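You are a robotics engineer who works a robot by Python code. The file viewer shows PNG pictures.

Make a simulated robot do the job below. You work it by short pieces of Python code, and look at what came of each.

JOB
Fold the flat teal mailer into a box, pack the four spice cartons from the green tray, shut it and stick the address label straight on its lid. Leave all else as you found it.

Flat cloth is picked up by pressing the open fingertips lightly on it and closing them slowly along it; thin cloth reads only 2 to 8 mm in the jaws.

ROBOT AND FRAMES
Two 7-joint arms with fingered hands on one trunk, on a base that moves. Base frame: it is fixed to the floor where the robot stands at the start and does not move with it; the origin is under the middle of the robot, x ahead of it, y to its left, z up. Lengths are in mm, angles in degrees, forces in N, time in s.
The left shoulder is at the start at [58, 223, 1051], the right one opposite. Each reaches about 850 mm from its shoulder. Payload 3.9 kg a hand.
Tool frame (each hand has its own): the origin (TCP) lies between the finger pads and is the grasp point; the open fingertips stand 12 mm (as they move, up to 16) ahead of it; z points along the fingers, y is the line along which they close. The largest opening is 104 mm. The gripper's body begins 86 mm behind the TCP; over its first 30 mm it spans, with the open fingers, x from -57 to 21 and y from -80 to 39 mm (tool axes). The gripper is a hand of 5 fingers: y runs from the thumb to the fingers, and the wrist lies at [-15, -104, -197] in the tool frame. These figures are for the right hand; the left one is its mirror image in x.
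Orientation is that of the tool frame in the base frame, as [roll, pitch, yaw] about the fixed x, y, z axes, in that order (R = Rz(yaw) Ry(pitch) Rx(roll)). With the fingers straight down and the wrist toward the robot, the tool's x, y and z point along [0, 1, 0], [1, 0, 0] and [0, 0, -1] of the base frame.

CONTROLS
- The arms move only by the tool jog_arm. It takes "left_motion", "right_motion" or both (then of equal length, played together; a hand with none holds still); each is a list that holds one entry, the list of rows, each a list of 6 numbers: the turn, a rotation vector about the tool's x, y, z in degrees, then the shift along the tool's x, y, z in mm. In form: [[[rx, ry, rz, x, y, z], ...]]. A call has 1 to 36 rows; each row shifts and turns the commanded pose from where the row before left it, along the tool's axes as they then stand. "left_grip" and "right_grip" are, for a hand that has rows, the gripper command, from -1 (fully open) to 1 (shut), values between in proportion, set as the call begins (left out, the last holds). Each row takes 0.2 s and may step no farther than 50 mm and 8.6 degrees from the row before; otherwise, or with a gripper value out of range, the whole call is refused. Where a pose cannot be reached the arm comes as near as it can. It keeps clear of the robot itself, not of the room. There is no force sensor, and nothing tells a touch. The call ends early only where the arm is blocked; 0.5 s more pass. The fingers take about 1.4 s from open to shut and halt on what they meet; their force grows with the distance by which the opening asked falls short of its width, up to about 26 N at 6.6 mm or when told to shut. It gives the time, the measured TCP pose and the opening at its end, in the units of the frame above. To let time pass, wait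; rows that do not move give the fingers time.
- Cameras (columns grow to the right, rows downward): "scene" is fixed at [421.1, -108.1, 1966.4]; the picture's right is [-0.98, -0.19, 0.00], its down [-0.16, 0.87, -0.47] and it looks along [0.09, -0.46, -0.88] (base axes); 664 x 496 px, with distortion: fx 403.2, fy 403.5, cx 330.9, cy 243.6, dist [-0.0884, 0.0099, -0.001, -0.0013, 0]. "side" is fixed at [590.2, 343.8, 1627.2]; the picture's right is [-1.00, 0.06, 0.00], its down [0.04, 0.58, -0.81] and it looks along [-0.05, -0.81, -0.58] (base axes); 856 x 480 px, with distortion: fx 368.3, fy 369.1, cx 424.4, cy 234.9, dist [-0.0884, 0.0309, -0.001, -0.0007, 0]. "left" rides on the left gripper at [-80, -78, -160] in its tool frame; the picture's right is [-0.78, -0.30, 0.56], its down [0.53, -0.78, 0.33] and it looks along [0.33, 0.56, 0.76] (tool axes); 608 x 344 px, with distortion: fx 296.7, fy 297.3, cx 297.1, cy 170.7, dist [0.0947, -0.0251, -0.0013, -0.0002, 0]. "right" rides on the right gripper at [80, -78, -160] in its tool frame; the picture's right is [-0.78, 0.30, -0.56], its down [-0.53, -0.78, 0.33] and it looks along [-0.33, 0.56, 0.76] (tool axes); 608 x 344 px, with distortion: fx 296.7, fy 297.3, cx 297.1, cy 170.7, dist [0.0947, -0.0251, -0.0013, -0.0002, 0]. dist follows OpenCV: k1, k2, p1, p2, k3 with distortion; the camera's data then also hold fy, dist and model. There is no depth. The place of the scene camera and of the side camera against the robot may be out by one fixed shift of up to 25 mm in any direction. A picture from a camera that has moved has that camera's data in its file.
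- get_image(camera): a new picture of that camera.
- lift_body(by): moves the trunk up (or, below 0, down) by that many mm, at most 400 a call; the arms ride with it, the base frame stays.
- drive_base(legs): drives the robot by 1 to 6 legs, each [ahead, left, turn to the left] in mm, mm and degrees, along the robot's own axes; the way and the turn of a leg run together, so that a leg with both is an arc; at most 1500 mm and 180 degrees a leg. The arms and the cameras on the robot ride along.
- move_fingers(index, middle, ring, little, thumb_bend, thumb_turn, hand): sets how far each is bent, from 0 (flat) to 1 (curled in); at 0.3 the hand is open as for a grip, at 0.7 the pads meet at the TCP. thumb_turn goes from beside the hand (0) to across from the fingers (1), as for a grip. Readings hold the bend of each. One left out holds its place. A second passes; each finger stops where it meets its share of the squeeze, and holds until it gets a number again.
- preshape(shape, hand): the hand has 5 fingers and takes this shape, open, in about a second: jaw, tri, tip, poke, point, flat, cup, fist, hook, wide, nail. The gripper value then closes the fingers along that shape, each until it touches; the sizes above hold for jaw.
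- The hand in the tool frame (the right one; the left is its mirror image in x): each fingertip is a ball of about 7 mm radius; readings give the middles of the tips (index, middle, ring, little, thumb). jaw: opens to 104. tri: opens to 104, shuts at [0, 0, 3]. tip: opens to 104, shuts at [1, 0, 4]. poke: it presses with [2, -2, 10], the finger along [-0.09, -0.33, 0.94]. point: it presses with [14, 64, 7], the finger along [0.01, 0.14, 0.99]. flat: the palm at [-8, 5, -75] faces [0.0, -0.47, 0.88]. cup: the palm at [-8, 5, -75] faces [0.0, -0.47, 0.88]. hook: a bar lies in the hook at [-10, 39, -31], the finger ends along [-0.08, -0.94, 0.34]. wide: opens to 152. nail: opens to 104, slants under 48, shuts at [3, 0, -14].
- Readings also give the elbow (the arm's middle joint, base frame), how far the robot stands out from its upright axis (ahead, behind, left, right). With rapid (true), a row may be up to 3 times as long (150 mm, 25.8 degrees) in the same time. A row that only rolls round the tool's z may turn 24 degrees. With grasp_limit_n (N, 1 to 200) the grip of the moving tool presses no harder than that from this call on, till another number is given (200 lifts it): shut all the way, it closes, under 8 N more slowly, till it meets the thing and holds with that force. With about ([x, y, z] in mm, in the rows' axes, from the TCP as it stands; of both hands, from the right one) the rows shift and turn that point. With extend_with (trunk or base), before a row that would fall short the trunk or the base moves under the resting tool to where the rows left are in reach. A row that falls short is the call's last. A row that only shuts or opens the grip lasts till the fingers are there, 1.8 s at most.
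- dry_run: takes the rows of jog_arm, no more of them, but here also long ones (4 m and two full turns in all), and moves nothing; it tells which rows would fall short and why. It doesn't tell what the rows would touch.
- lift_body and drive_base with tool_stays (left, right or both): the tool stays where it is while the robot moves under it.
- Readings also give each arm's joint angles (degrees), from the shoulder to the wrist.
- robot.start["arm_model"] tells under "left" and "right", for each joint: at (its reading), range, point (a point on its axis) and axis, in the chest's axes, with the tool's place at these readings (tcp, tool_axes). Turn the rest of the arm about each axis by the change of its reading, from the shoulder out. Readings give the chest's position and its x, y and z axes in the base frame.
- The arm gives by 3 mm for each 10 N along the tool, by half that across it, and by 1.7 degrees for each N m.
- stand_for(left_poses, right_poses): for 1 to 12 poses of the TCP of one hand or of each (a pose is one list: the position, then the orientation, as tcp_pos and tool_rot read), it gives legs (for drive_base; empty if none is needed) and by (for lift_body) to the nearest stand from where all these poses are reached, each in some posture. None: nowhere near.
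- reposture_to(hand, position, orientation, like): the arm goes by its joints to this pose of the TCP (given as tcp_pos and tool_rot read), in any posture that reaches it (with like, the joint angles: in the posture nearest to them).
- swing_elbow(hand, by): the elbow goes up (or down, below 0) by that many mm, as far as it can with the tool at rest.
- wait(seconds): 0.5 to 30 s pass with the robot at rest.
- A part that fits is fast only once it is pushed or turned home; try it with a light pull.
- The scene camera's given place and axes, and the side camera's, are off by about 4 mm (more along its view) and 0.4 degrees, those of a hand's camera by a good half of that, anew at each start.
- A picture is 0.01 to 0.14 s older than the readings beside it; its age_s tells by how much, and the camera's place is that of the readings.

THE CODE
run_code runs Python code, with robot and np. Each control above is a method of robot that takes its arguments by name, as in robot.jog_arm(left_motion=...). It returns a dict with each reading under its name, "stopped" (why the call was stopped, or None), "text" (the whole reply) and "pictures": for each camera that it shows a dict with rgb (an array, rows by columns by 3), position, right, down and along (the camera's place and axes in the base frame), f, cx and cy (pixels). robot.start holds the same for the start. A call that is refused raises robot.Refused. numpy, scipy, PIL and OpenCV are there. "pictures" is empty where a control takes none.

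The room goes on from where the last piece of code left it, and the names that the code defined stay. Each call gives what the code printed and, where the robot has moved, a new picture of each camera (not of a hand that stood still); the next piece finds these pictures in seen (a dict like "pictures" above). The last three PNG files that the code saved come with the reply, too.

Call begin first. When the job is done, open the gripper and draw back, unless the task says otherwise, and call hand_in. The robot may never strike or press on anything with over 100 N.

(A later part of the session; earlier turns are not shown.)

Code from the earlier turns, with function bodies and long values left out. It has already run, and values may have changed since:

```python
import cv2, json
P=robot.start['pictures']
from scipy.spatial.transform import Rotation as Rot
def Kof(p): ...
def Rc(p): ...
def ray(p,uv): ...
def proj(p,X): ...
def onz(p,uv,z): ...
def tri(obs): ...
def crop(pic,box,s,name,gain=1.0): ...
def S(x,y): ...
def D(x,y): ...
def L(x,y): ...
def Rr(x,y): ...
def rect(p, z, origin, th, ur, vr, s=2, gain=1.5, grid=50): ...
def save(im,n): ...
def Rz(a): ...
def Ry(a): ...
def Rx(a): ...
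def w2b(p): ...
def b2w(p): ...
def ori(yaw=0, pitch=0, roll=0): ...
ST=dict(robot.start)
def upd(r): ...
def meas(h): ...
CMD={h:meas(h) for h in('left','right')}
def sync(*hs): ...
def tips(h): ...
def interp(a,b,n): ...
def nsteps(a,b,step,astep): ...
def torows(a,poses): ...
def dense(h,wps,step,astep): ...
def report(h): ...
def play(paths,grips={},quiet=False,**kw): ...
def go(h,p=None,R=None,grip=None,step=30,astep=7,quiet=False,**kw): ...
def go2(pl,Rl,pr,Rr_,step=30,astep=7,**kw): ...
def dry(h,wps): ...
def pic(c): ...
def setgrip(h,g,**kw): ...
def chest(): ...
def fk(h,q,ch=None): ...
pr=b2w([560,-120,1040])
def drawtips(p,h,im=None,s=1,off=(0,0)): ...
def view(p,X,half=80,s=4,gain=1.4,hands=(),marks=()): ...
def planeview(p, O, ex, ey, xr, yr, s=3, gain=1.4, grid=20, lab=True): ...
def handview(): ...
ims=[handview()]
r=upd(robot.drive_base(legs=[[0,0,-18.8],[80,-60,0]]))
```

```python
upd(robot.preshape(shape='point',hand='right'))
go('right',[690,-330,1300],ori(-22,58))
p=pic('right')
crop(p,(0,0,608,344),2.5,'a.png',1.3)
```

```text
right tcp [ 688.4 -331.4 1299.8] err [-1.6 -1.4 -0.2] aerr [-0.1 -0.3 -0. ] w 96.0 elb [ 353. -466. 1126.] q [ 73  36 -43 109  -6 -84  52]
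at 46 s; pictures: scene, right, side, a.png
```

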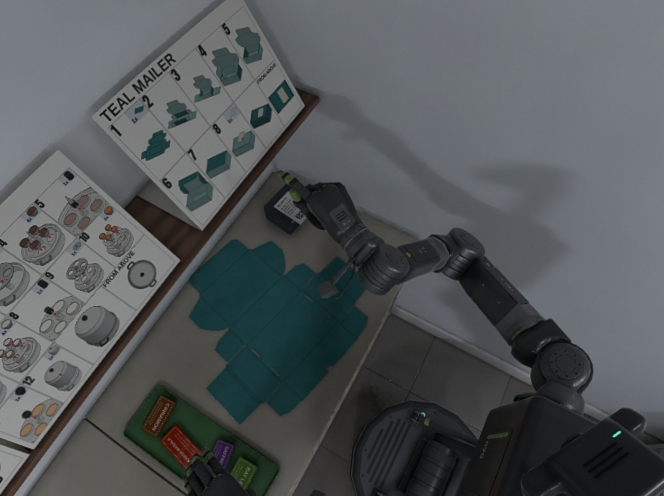

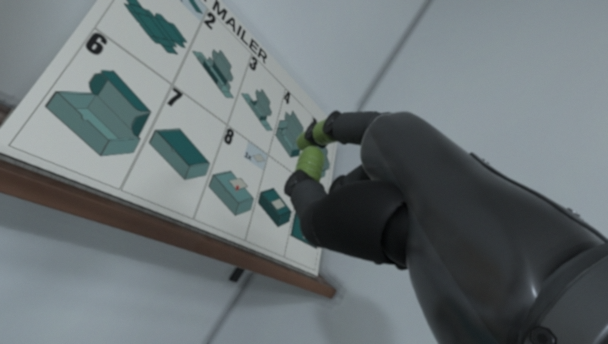

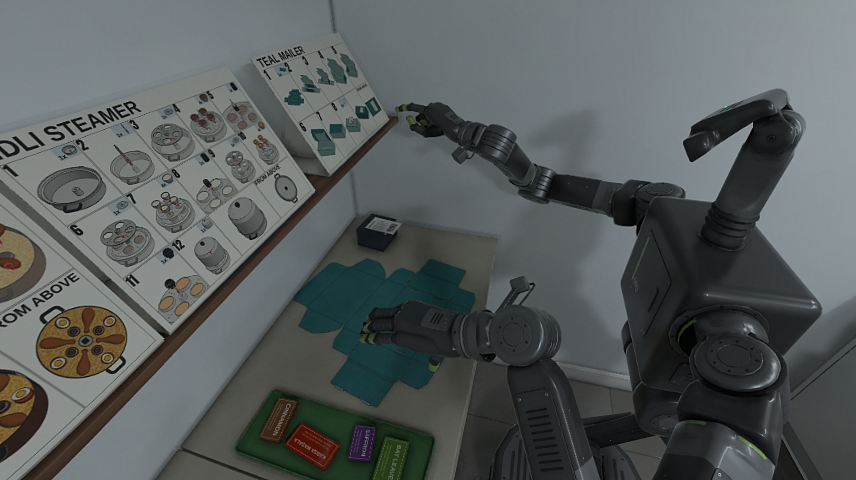

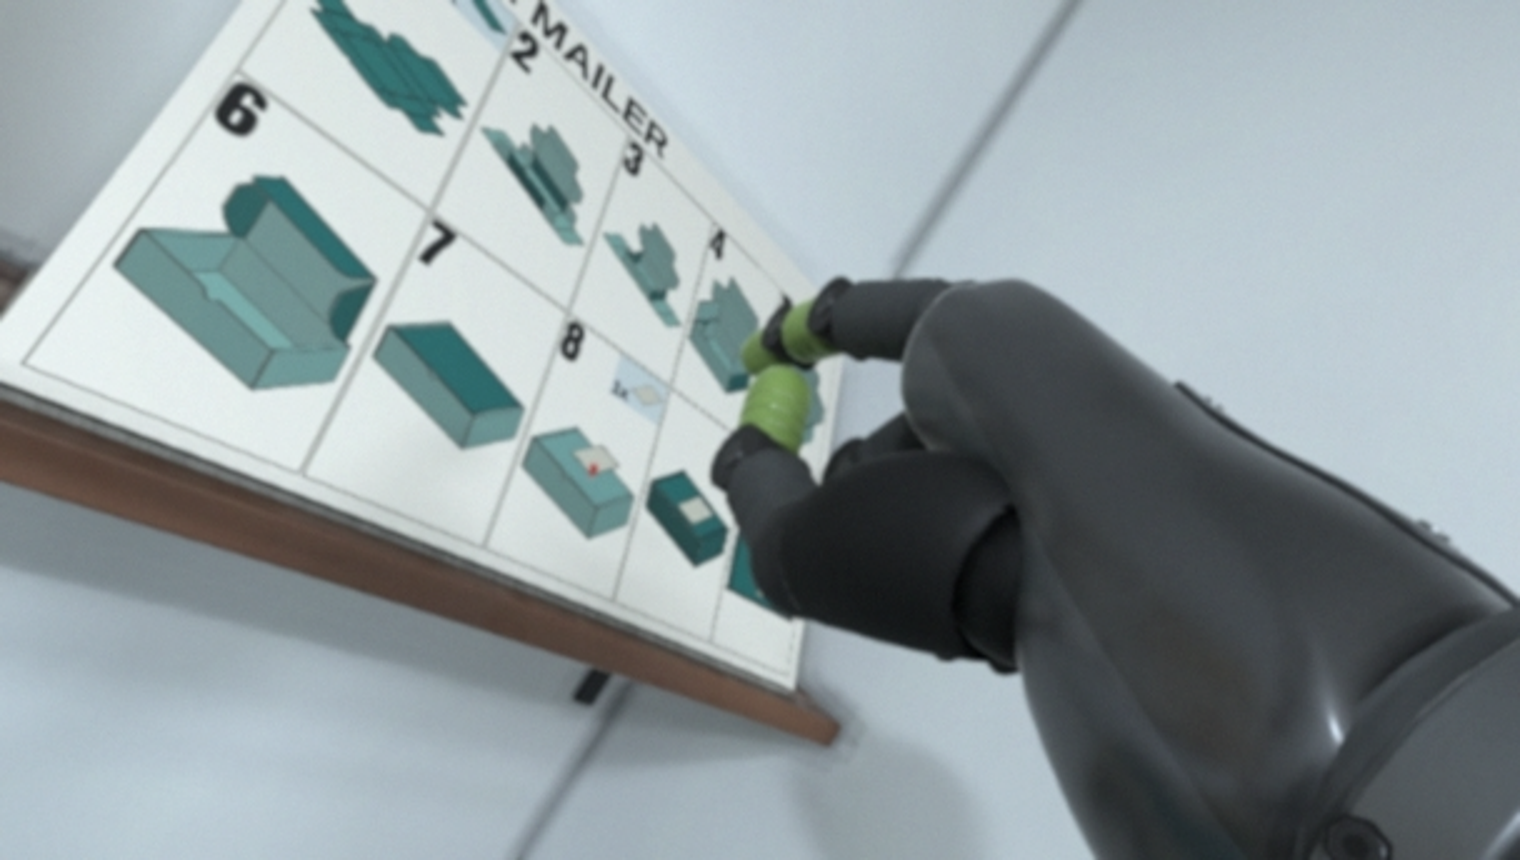

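```python
def A5(x,y): return (80+x/5-0.4,y/5-0.4)
def C6(x,y): return (240+x/6-0.42,20+y/6-0.42)
B={}
for k,(a,b) in dict(BL=((612,1155),(540,938)),BR=((1125,528),(893,597)),TL=((60,585),(63,232)),shelfR=((1197,485),(947,584))).items():
    X,r=tri([(P['scene'],A5(*a)),(P['side'],C6(*b))]);B[k]=b2w(X);print(k,B[k],r)
upd(robot.preshape(shape='fist',hand='right'))
go('right',[680,-440,1420],ori(-22,58))
p=pic('right')
ex=B['BR']-B['BL'];Lx=np.linalg.norm(ex);ex/=Lx;ey=B['TL']-B['BL'];Ly=np.linalg.norm(ey);ey/=Ly
save(planeview(p,B['BL'],ex,ey,(-20,Lx+20),(-20,Ly+20),3.2,1.2,0),'a.png')
```

```text
BL [ 878.4 -204.9 1226.4] [0.0, 0.0]
BR [ 874.1 -623.5 1232.3] [0.4, 0.4]
TL [1026.9 -205.3 1488.3] [0.8, 0.8]
shelfR [ 861.1 -675.6 1224.6] [0.5, 0.5]
right tcp [ 678.1 -439.7 1420.7] err [-1.9  0.3  0.7] aerr [-0.  -0.1  0.1] w 0.0 elb [ 337. -501. 1196.] q [ 86  43 -34  97  12 -76  36]
at 49 s; pictures: scene, right, side, a.png
```

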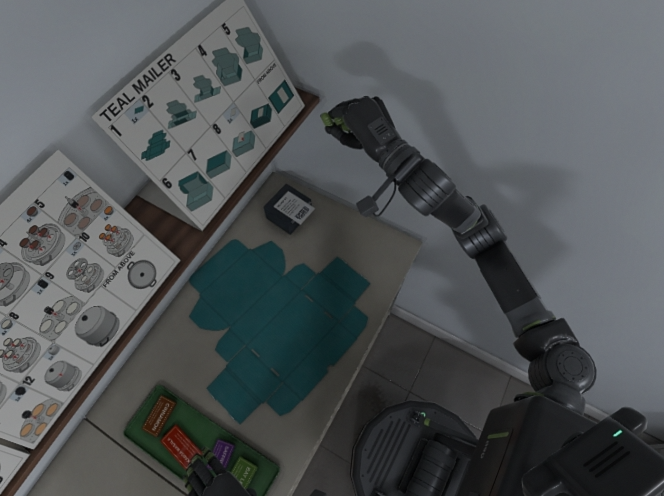

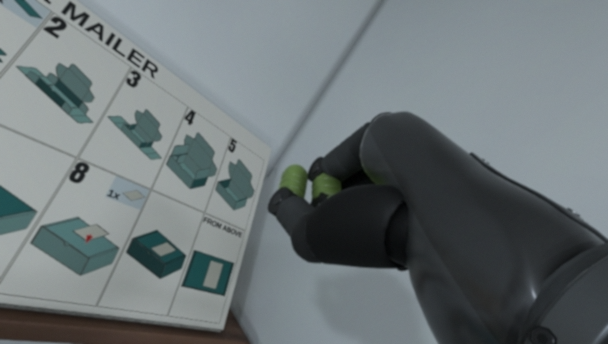

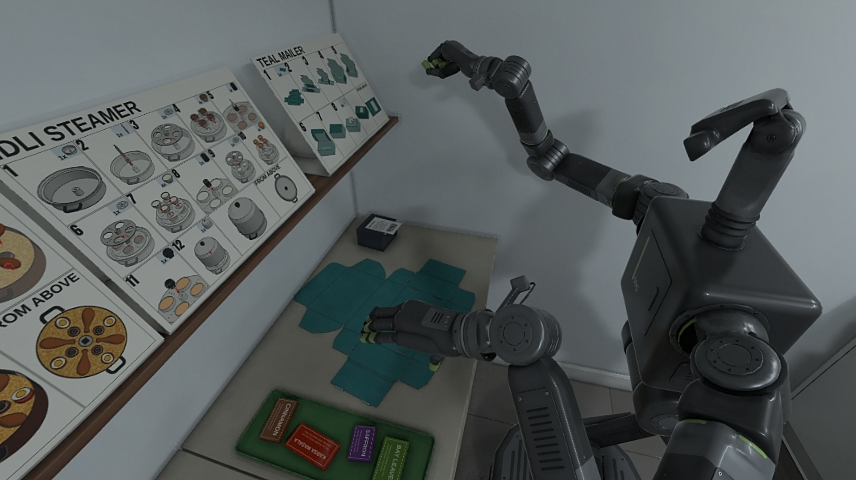

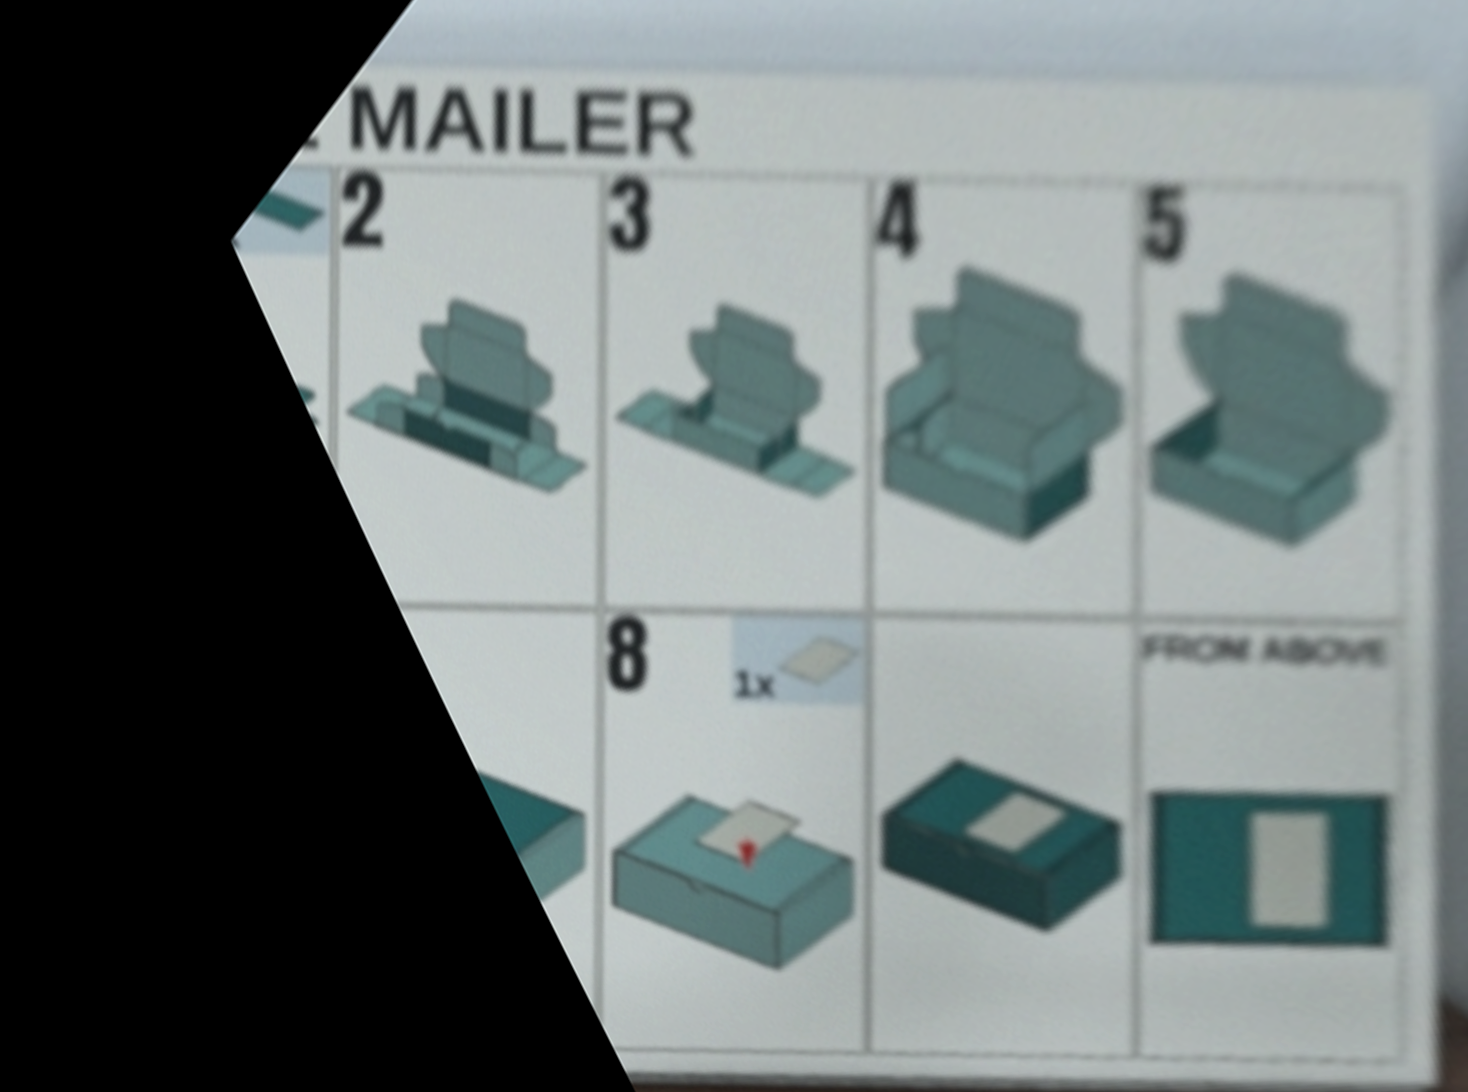

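```python
CAL=[]
def snap(c,tag=''):
    p=pic(c);p['cam']=c
    if c in CMD: p['tool']=meas(c)
    return p
upd(robot.preshape(shape='fist',hand='left'))
go('right',[620,-380,1150],ori(0,15),quiet=True)
go('left',[520,200,1050],ori(0,10),quiet=True)
for p_,R_ in [([640,-380,1000],ori(0,0)),([600,-400,930],ori(-15,-5)),([700,-350,930],ori(10,5)),([560,-250,960],ori(20,-5)),([720,-200,960],ori(35,0)),([640,-120,930],ori(0,0))]:
    go('right',p_,R_);upd(robot.wait(seconds=0.5));CAL.append(snap('right'))
go('right',[520,-400,1100],ori(0,10))
save(np.vstack([np.hstack([c['rgb'] for c in CAL[i:i+2]]) for i in (0,2,4)]),'a.png')
```

```text
right tcp [ 639.4 -378.6  999.6] err [-0.6  1.4 -0.4] aerr [-0.1 -0.2  0. ] w 0.0 elb [ 282. -520. 1074.] q [ 56  48 -38  95  49 -82  28]
right tcp [ 596.5 -401.   929.5] err [-3.5 -1.  -0.5] aerr [ 0.1 -0.1  0.1] w 0.0 elb [ 247. -535. 1056.] q [ 46  51 -38 101  42 -84  45]
right tcp [ 698.2 -352.   929.6] err [-1.8 -2.  -0.4] aerr [-0.1 -0.  -0.3] w 0.0 elb [ 300. -486. 1049.] q [ 53  40 -41  81  48 -64  14]
right tcp [ 557.8 -248.9  958.7] err [-2.2  1.1 -1.3] aerr [ 0.1 -0.1 -0.1] w 0.0 elb [ 290. -499. 1053.] q [ 51  43 -44 111  52 -85  28]
right tcp [ 720.6 -199.2  960.5] err [0.6 0.8 0.5] aerr [-0.1 -0.1 -0.4] w 0.0 elb [ 376. -395. 1081.] q [ 66  22 -47  66  57 -70  -7]
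right tcp [ 639.9 -118.7  930.1] err [-0.1  1.3  0.1] aerr [-0.3 -0.3 -0.3] w 0.0 elb [ 361. -363. 1031.] q [ 57  16 -55  91  25 -88  51]
right tcp [ 515.6 -400.8 1100.2] err [-4.4 -0.8  0.2] aerr [-0.  -0.3 -0.1] w 0.0 elb [ 182. -590. 1129.] q [ 45  70 -20 126  61 -84  40]
at 71 s; pictures: scene, right, left, side, a.png
```

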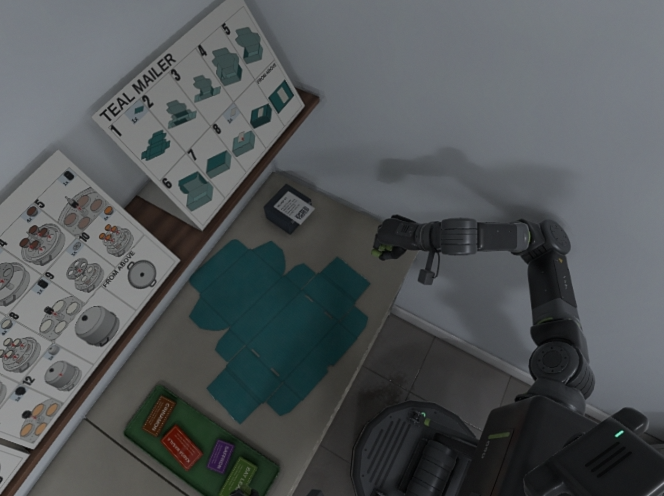

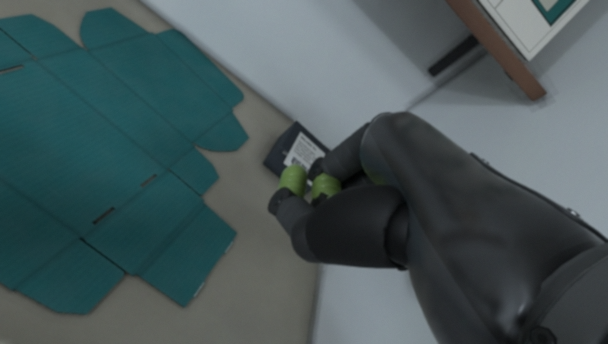

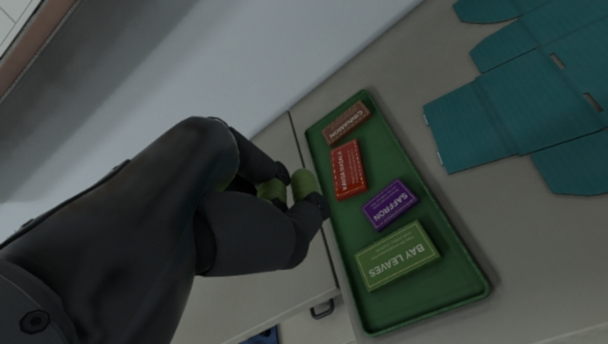

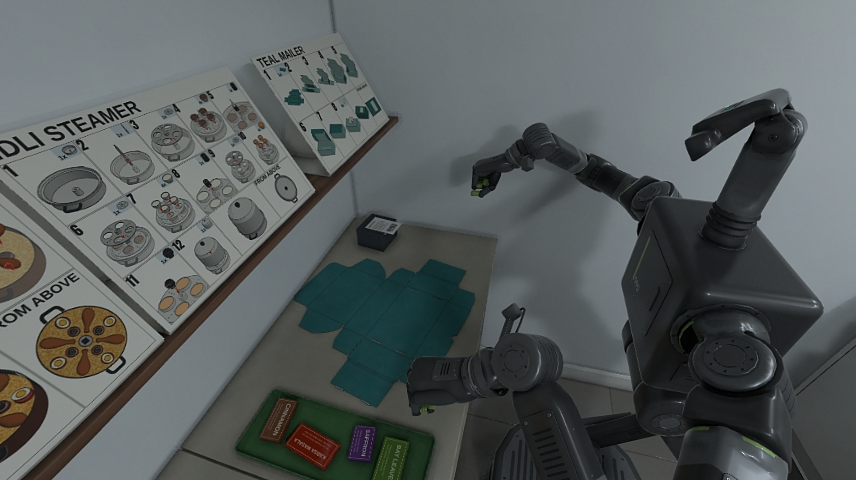

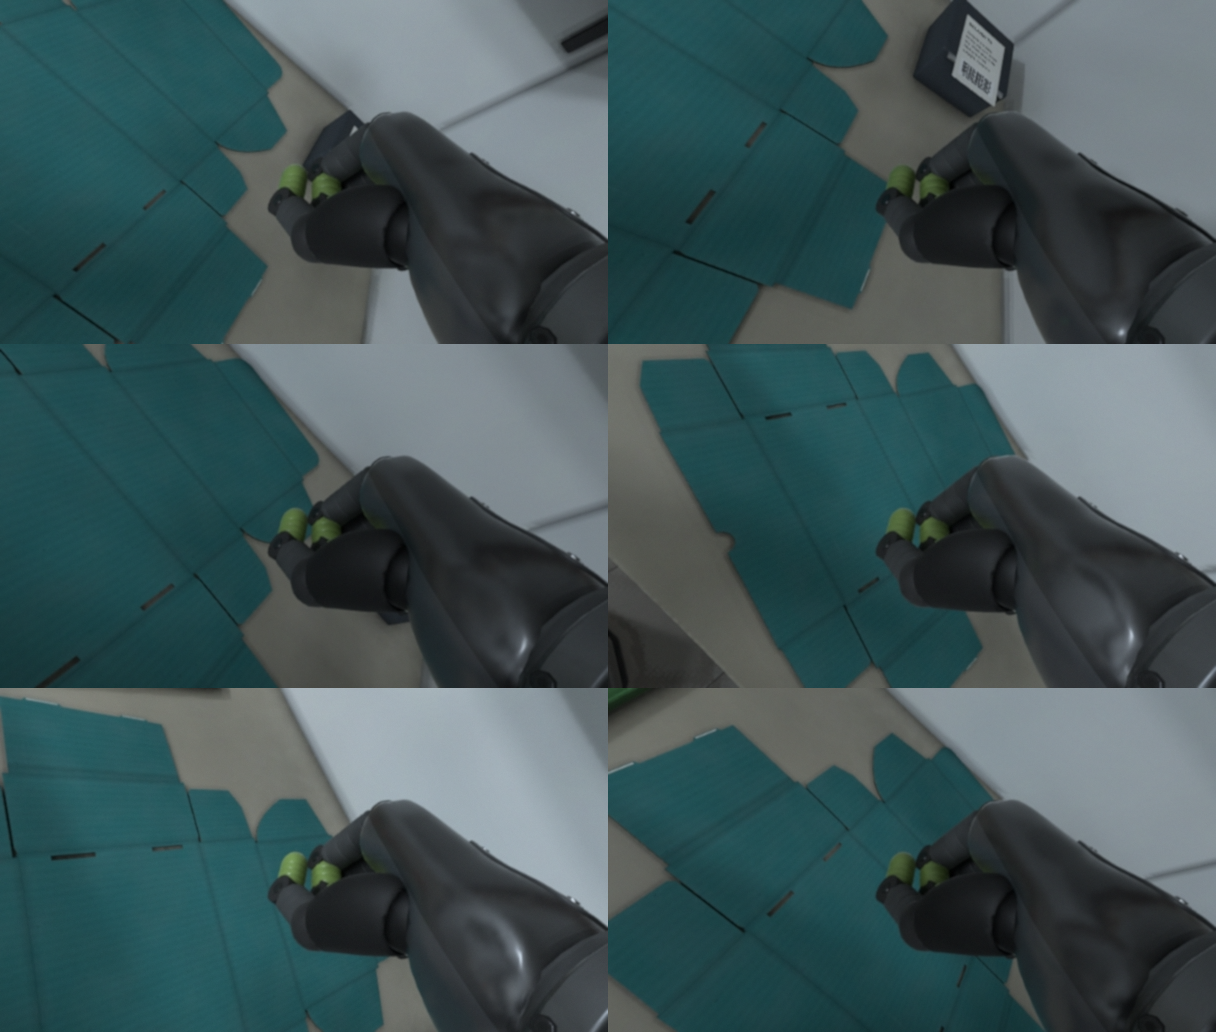

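```python
for p_,R_ in [([640,60,1000],ori(0,0)),([600,30,930],ori(15,-5)),([720,0,930],ori(-10,5)),([560,-80,960],ori(-20,-5)),([720,-120,960],ori(-35,0)),([760,120,930],ori(0,0))]:
    go('left',p_,R_);upd(robot.wait(seconds=0.5));CAL.append(snap('left'))
go('left',[480,300,1050],ori(0,10))
go('right',[430,-400,1100],ori(0,10))
FIX={c:[snap(c) for i in range(3)] for c in('scene','side')}
save(np.vstack([np.hstack([c['rgb'] for c in CAL[i:i+2]]) for i in (6,8,10)]),'a.png')
```

```text
left tcp [ 639.1   59.1 1001.9] err [-0.9 -0.9  1.9] aerr [ 0.1 -0.  -0.1] w 96.2 elb [ 371.  308. 1092.] q [  66   30  -56   98 -141   91 -128]
left tcp [599.2  30.4 929.7] err [-0.8  0.4 -0.3] aerr [-0.   0.1 -0. ] w 96.2 elb [ 374.  290. 1078.] q [  66   26  -68   99 -143   96 -104]
left tcp [718.5   2.6 932. ] err [-1.5  2.6  2. ] aerr [ 0.3 -0.1  0.2] w 96.2 elb [ 395.  260. 1100.] q [  71   21  -71   75 -140   64 -134]
left tcp [556.9 -78.7 960.7] err [-3.1  1.3  0.7] aerr [-0.2 -0.2  0. ] w 96.2 elb [ 398.  251. 1101.] q [  72   20  -72  102 -133   86 -124]
left tcp [ 718.9 -118.5  959.7] err [-1.1  1.5 -0.3] aerr [-0.1 -0.1 -0. ] w 96.2 elb [ 419.  159. 1128.] q [  78    4  -70   53 -120   60 -167]
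left tcp [757.5 123.1 931.8] err [-2.5  3.1  1.8] aerr [-0.   0.2  0.2] w 96.2 elb [ 389.  285. 1112.] q [  73   26  -68   63 -133   64 -142]
left tcp [ 477.5  301.1 1050. ] err [-2.5  1.1  0. ] aerr [ 0.1 -0.3  0.3] w 96.2 elb [  93.  488. 1218.] q [  63   96  -58  134 -119   56 -130]
right tcp [ 425.6 -399.  1100.5] err [-4.4  1.   0.5] aerr [-0.  -0.3 -0.1] w 0.0 elb [  48. -600. 1286.] q [ 37 108 -23 141  73 -54  54]
at 90 s; pictures: scene, right, left, side, a.png
```

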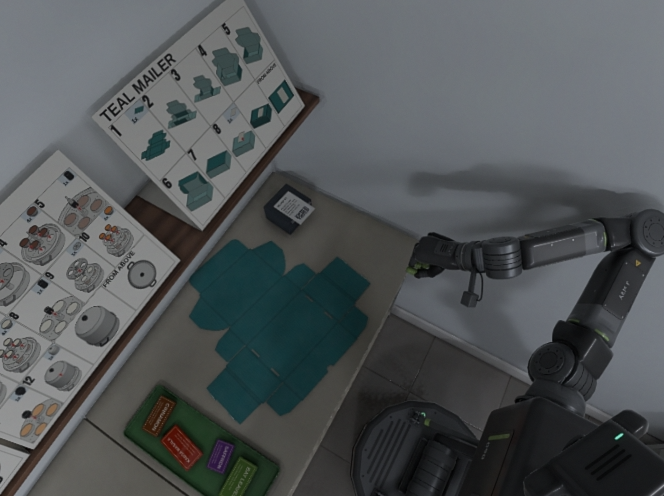

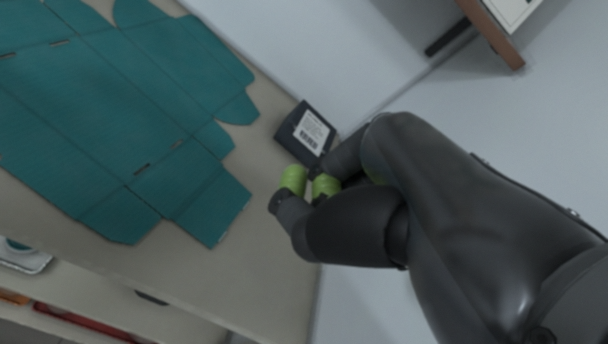

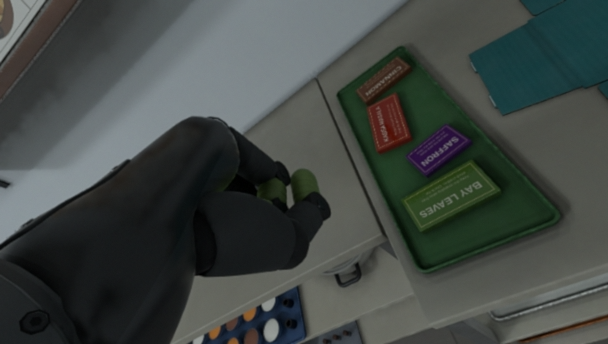

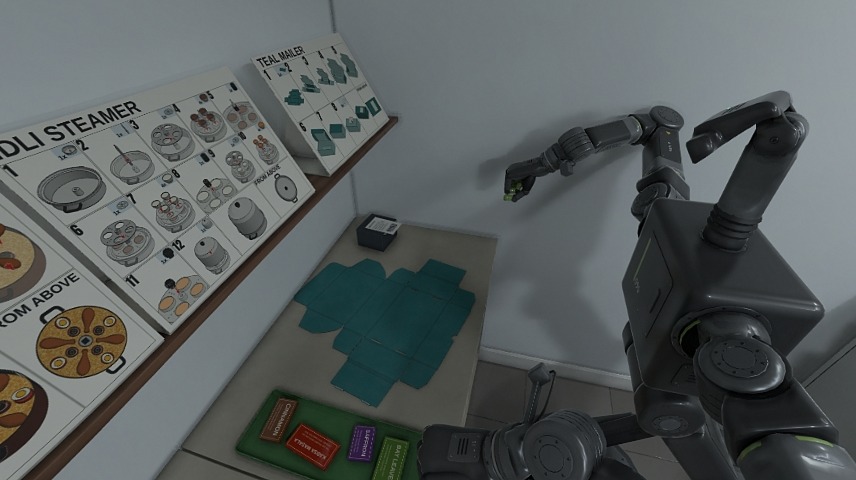

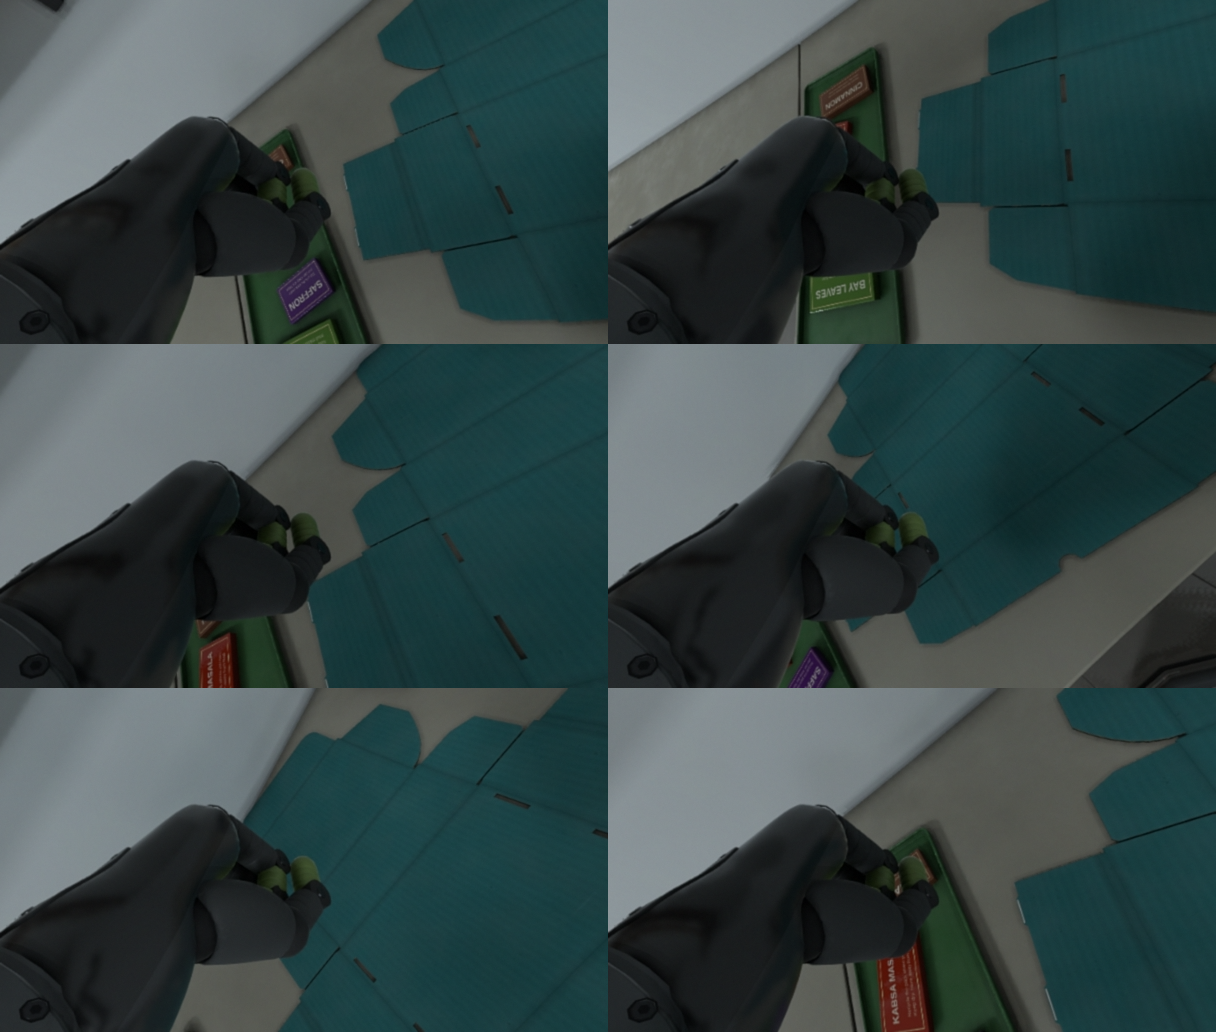

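```python
CAL.append(snap('right'));CAL.append(snap('left'))
go('right',[560,-330,1050],ori(0,10))
for c in FIX:
    p=dict(FIX[c][0]);p['rgb']=np.mean([q['rgb'] for q in FIX[c]],0).astype(np.uint8);CAL.append(p)
from scipy import ndimage as ndi
def tealness(rgb,sig=0.7):
    a=cv2.GaussianBlur(rgb.astype(np.float32),(0,0),sig)
    return (np.minimum(a[...,1],a[...,2]+5)-a[...,0])/(a.mean(-1)+10),a
def outline(p):
    t,a=tealness(p['rgb'])
    S_=4
    tu=cv2.resize(t,None,fx=S_,fy=S_,interpolation=cv2.INTER_CUBIC)
    m=(tu>0.25).astype(np.uint8)
    cs,_=cv2.findContours(m,cv2.RETR_EXTERNAL,cv2.CHAIN_APPROX_NONE)
    out=[]
    lum=a.mean(-1);H,W_=lum.shape
    for c in cs:
        if cv2.contourArea(c)<20000: continue
        c=(c[:,0].astype(float)+.5)/S_-.5
        n=len(c)
        for i in range(0,n,8):
            tg=c[(i+8)%n]-c[i-8];tg/=np.linalg.norm(tg)+1e-9;nr=np.array([-tg[1],tg[0]])
            ss=np.arange(-4,4.01,0.25);q=c[i]+ss[:,None]*nr
            if q.min()<2 or q[:,0].max()>W_-3 or q[:,1].max()>H-3: continue
            pr_=np.stack([ndi.map_coordinates(a[...,k],[q[:,1],q[:,0]],order=1) for k in range(3)],-1)
            if pr_[0,0]>pr_[-1,0]: pr_=pr_[::-1];q=q[::-1]
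            o=pr_[-1];ii=pr_[0]
            if o[0]<ii[0]*2 or o[0]<45 or o[2]>o[0]*1.02 or o[1]>o[0]*1.12: continue
            # chroma crossing
            ch=pr_[:,2]-pr_[:,0];lv=(ch[0]+ch[-1])/2
            k=np.argmax(ch<lv)
            if k==0: continue
            f=(ch[k-1]-lv)/(ch[k-1]-ch[k]);out.append(q[k-1]+(q[k]-q[k-1])*f)
    return np.array(out)
def rays(p,uv):
    n=cv2.undistortPointsIter(np.array(uv,float)[:,None],Kof(p),np.array(p['dist'],float),None,None,(3,50,1e-9))[:,0]
    return np.c_[n,np.ones(len(n))]
for p in CAL:
    p['ol']=outline(p);p['n']=rays(p,p['ol'])
def plot(ptsl,name,ur=(450,1100),vr=(-550,120),s=2):
    im=np.full((int((ur[1]-ur[0])*s),int((vr[1]-vr[0])*s),3),255,np.uint8)
    for X,col in ptsl:
        for x in X: cv2.circle(im,(int((vr[1]-x[1])*s),int((ur[1]-x[0])*s)),1,col,-1)
    save(im,name)
def back(p,z):
    d=p['n']@Rc(p);o=np.array(p['position']);return b2w(o+d*((z-o[2])/d[:,2])[:,None])
cols=dict(right=(255,0,0),left=(0,0,255),scene=(0,160,0),side=(0,0,0))
plot([(back(p,770 if p['cam'] in CMD else 786),cols[p['cam']]) for p in CAL],'a.png')
print([len(p['ol']) for p in CAL])
```

```text
right tcp [ 557.7 -328.6 1050.2] err [-2.3  1.4  0.2] aerr [ 0.1 -0.2 -0.1] w 0.0 elb [ 253. -542. 1075.] q [ 49  54 -32 123  44 -89  44]
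[185, 233, 170, 355, 257, 325, 302, 273, 180, 229, 210, 248, 252, 119, 269, 255]
at 92 s; pictures: scene, right, side, a.png
```

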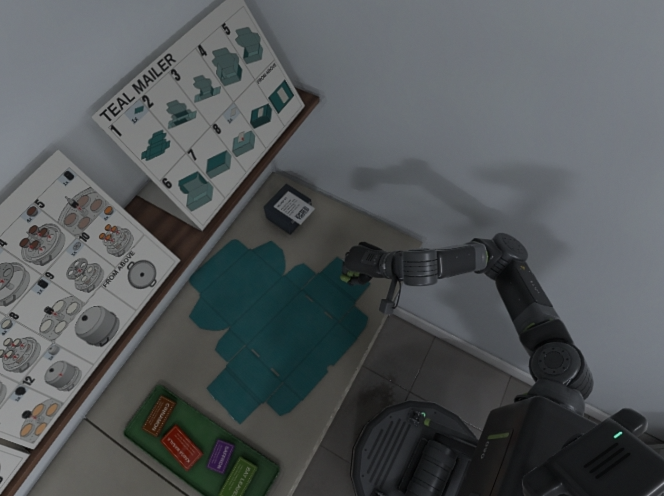

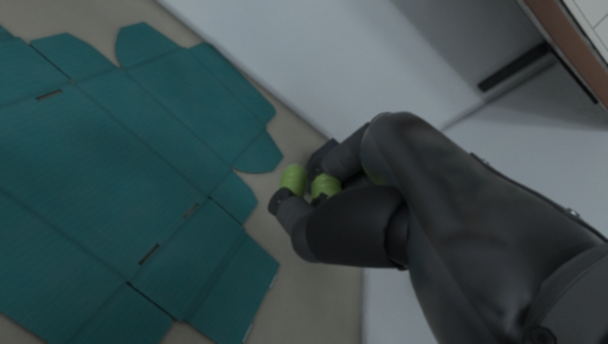

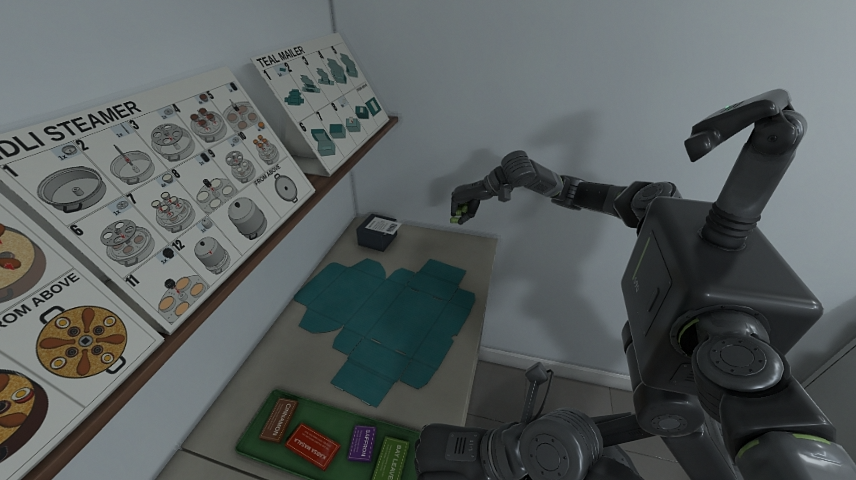

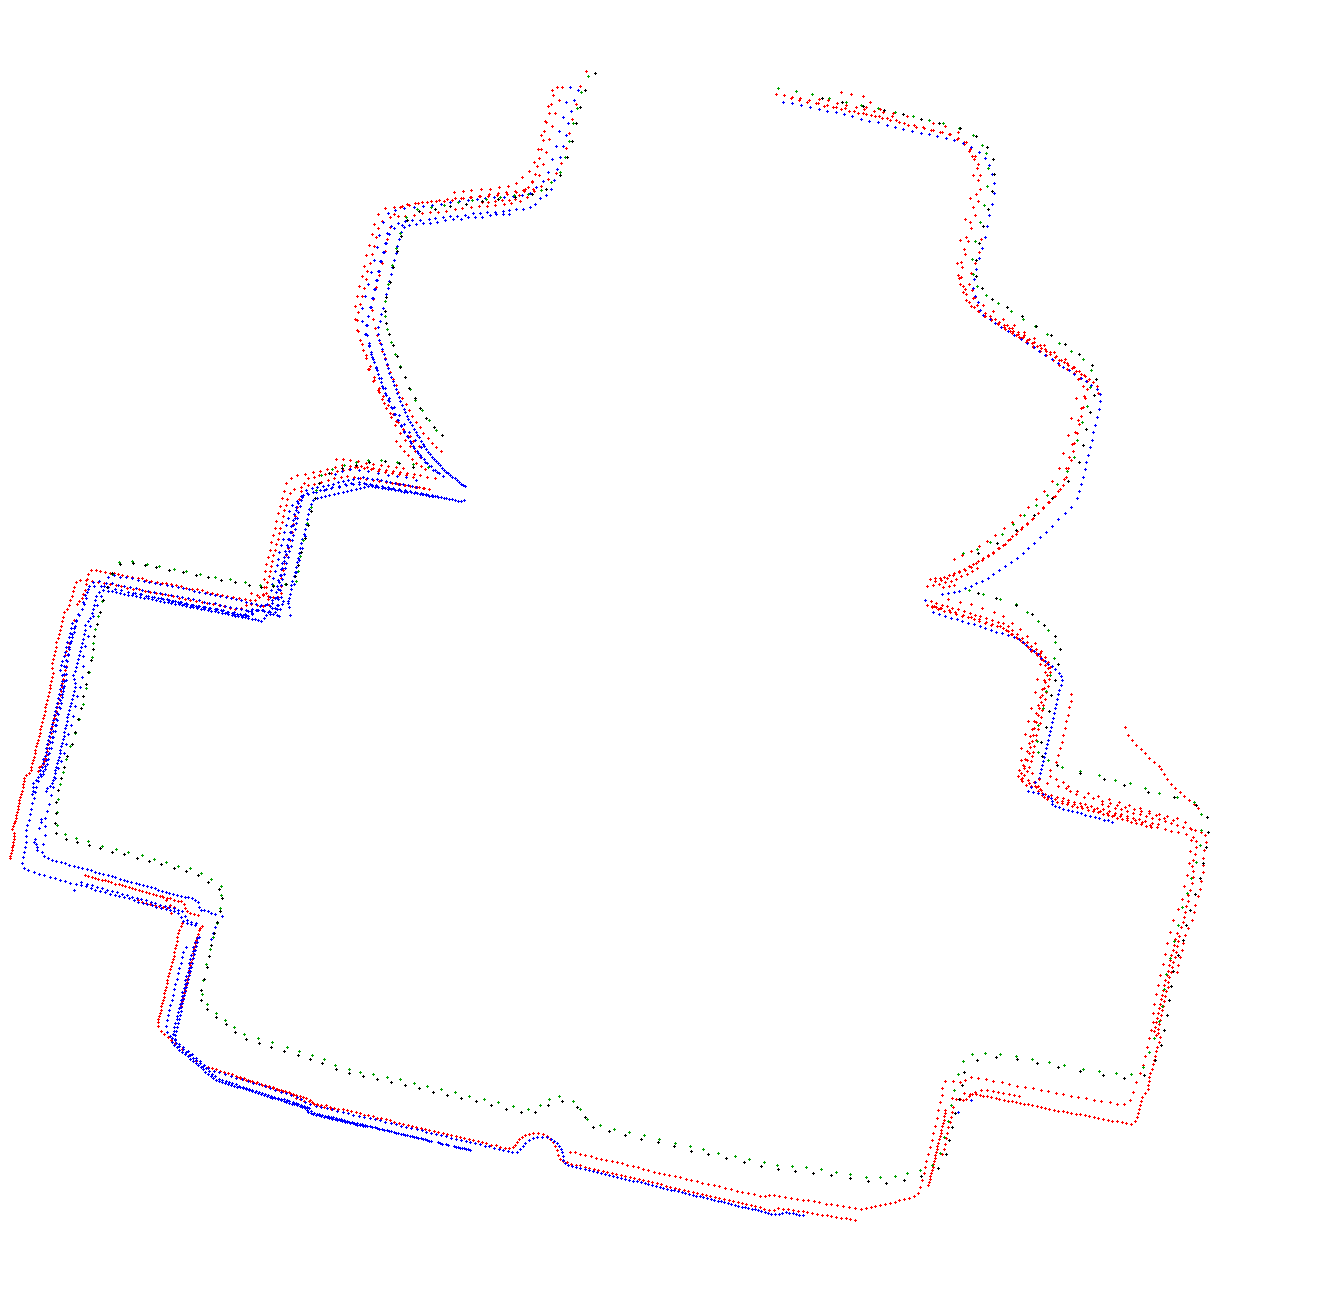

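```python
from scipy.spatial import cKDTree
from scipy.optimize import least_squares
CAMS=['right','left','scene','side']
def corr(p,x):
    # x: rotvec(deg, camera axes), shift (camera axes)
    R=Rc(p);q=dict(p)
    Rn=Rot.from_rotvec(np.radians(x[:3])).as_matrix()@R
    q['right'],q['down'],q['along']=Rn
    q['position']=np.array(p['position'])+R.T@x[3:6]
    return q
def allback(x):
    return [back(corr(p,x[1+6*CAMS.index(p['cam']):7+6*CAMS.index(p['cam'])]),x[0]) for p in CAL]
x=np.zeros(25);x[0]=785
for it in range(12):
    Xs=allback(x);pairs=[]
    nor=[]
    for X in Xs:
        t=np.roll(X,-1,0)-np.roll(X,1,0);ok=np.linalg.norm(t,axis=1)<16;t/=np.linalg.norm(t,axis=1)[:,None]+1e-9
        nor.append((np.c_[-t[:,1],t[:,0],0*t[:,0]],ok))
    for j,Xj in enumerate(Xs):
        T=cKDTree(Xj[:,:2])
        for i,Xi in enumerate(Xs):
            if i==j: continue
            d,k=T.query(Xi[:,:2]);m=(d<max(4,22-it*3))&nor[j][1][k]&nor[i][1]&(np.abs((nor[i][0]*nor[j][0][k]).sum(1))>0.9)
            pairs.append((i,j,np.where(m)[0],k[m]))
    def res(x):
        Xs=allback(x)
        r=[((Xs[i][a]-Xs[j][b])*nor[j][0][b]).sum(1)*0.15 for i,j,a,b in pairs]
        pri=x[1:]/np.array([.25]*3+[2.5]*3+[.25]*3+[2.5]*3+[.5]*3+[20]*3+[.5]*3+[20]*3)
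        return np.concatenate(r+[pri*0.3])
    s=least_squares(res,x,loss='soft_l1',f_scale=0.2,max_nfev=6);x=s.x
np.set_printoptions(precision=2)
print(x[0],x[1:].reshape(4,6),np.median(np.abs(res(x)))/0.15)
for i,c in enumerate(CAMS[2:]): print(c,b2w(corr(FIX[c][0],x[13+6*i:19+6*i])['position']-FIX[c][0]['position']))
np.set_printoptions(precision=1)
XC=x.copy()
plot([(X,cols[p['cam']]) for X,p in zip(allback(x),CAL)],'a.png')
```

```text
785.4246691165323 [[ 0.15 -0.03 -0.06  1.01  1.97 -1.1 ]
 [-0.38 -0.26  0.12 -0.86 -0.37  0.82]
 [ 0.57 -0.28 -0.37 12.28  3.65 -6.75]
 [ 0.31 -0.27 -0.31 13.95  3.35 -5.85]] 0.6913488425678546
scene [-13.84  -0.39   4.26]
side [-15.2    2.92   0.69]
at 92 s; pictures: a.png
```

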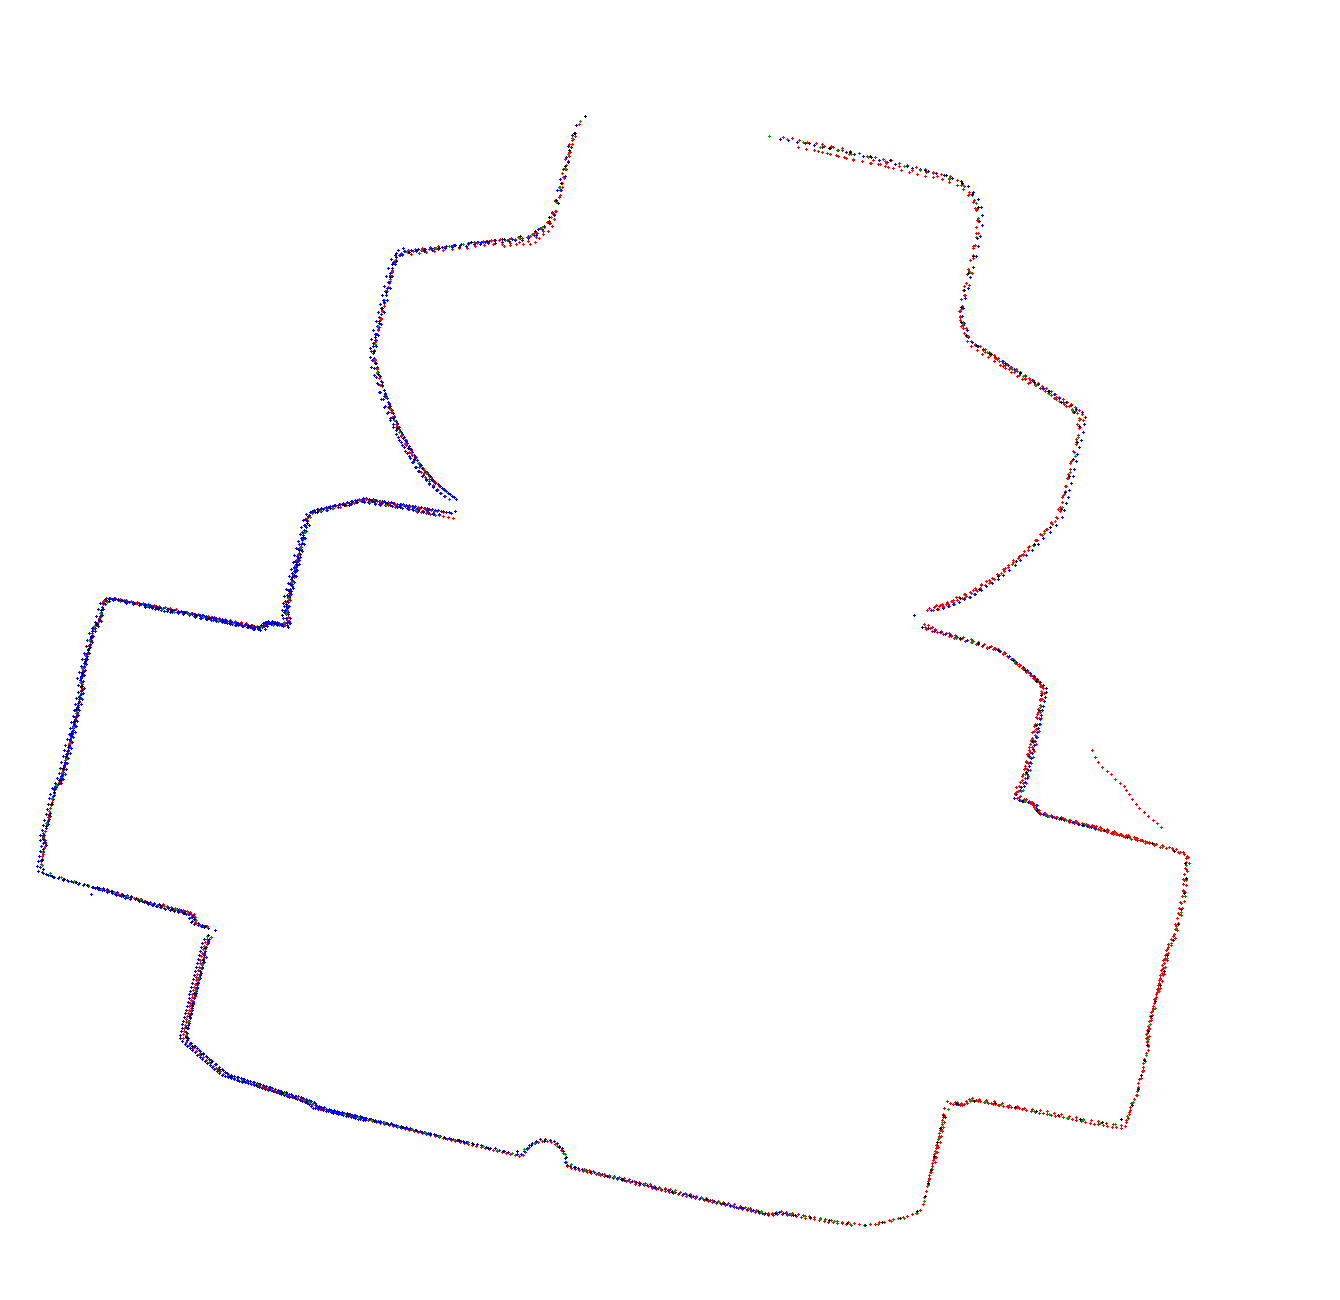

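```python
def fixp(p,c):
    i=CAMS.index(c);q=corr(p,XC[1+6*i:7+6*i]);q['cam']=c;return q
def snap(c):
    p=fixp(pic(c),c)
    if c in CMD: p['tool']=meas(c)
    return p
CALc=[fixp(p,p['cam']) for p in CAL]
ALL=np.vstack(allback(XC))[:,:2]
def toB(X,pose):
    return (np.array(X)[...,:2]-pose[:2])@Rz(pose[2])[:2,:2]
T=cKDTree(ALL)
def symres(y):
    pose=np.array([670,y[0],y[1]]);Q=toB(ALL,pose)*[1,-1]
    Wd=Q@Rz(pose[2])[:2,:2].T+pose[:2]
    return np.minimum(T.query(Wd)[0],4).mean()
from scipy.optimize import minimize
s=minimize(symres,[-188,-12.5],method='Nelder-Mead',options=dict(initial_simplex=[[-188,-12.5],[-184,-12.5],[-188,-11.5]]));print(s.x,s.fun)
pose=np.array([670,s.x[0],s.x[1]])
Q=toB(ALL,pose)
m=(np.abs(Q[:,1])>215)&(np.abs(Q[:,1])<265)
c0=(np.median(Q[m&(Q[:,0]>0),0])+np.median(Q[m&(Q[:,0]<0),0]))/2
pose[:2]+=Rz(pose[2])[:2,0]*c0;print(pose)
BP=pose.copy()
def mosaic(ps,O,ex,ey,xr,yr,s):
    acc=0;ws=0
    for p in ps:
        im=planeview(p,O,ex,ey,xr,yr,s,1,0).astype(float)
        t,_=tealness(p['rgb']);lum=p['rgb'].mean(-1)
        hm=np.ones(lum.shape,np.uint8)*255
        if p['cam']=='right': hm[105:,260:]=0
        if p['cam']=='left': hm[110:,:340]=0
        q=dict(p);q['rgb']=np.dstack([cv2.erode(np.pad(hm[3:-3,3:-3],3),np.ones((5,5)))]*3)
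        w=planeview(q,O,ex,ey,xr,yr,s,1,0)[...,0]/255.
        w=cv2.GaussianBlur(w,(0,0),4)*(w>0.9)
        g=70/np.median(p['rgb'][t>0.4][:,1])
        w=w/(np.array(p['position'])[2]-785)**4*1e10
        acc=acc+im*g*w[...,None];ws=ws+w
    return np.clip(acc/(ws[...,None]+1e-9)*1.8,0,255).astype(np.uint8)
ea=Rz(BP[2])[:,0];eb=Rz(BP[2])[:,1]
im=mosaic(CALc,[*BP[:2],785.4],-eb,ea,(-300,300),(-170,380),2.5)
for a in range(-160,380,20):
    cv2.putText(im,str(a),(2,int((380-a)*2.5)+4),0,0.4,(255,255,0),1)
    for b in range(-280,300,20): cv2.drawMarker(im,(int((b+300)*2.5),int((380-a)*2.5)),(255,255,0),cv2.MARKER_CROSS,3,1)
for b in range(-280,300,20): cv2.putText(im,str(-b),(int((b+300)*2.5)-12,12),0,0.4,(255,255,0),1)
save(im,'a.png')
```

```text
[-187.8  -13.3] 0.7287463189261377
[ 668.3 -187.4  -13.3]
at 92 s; pictures: a.png
```

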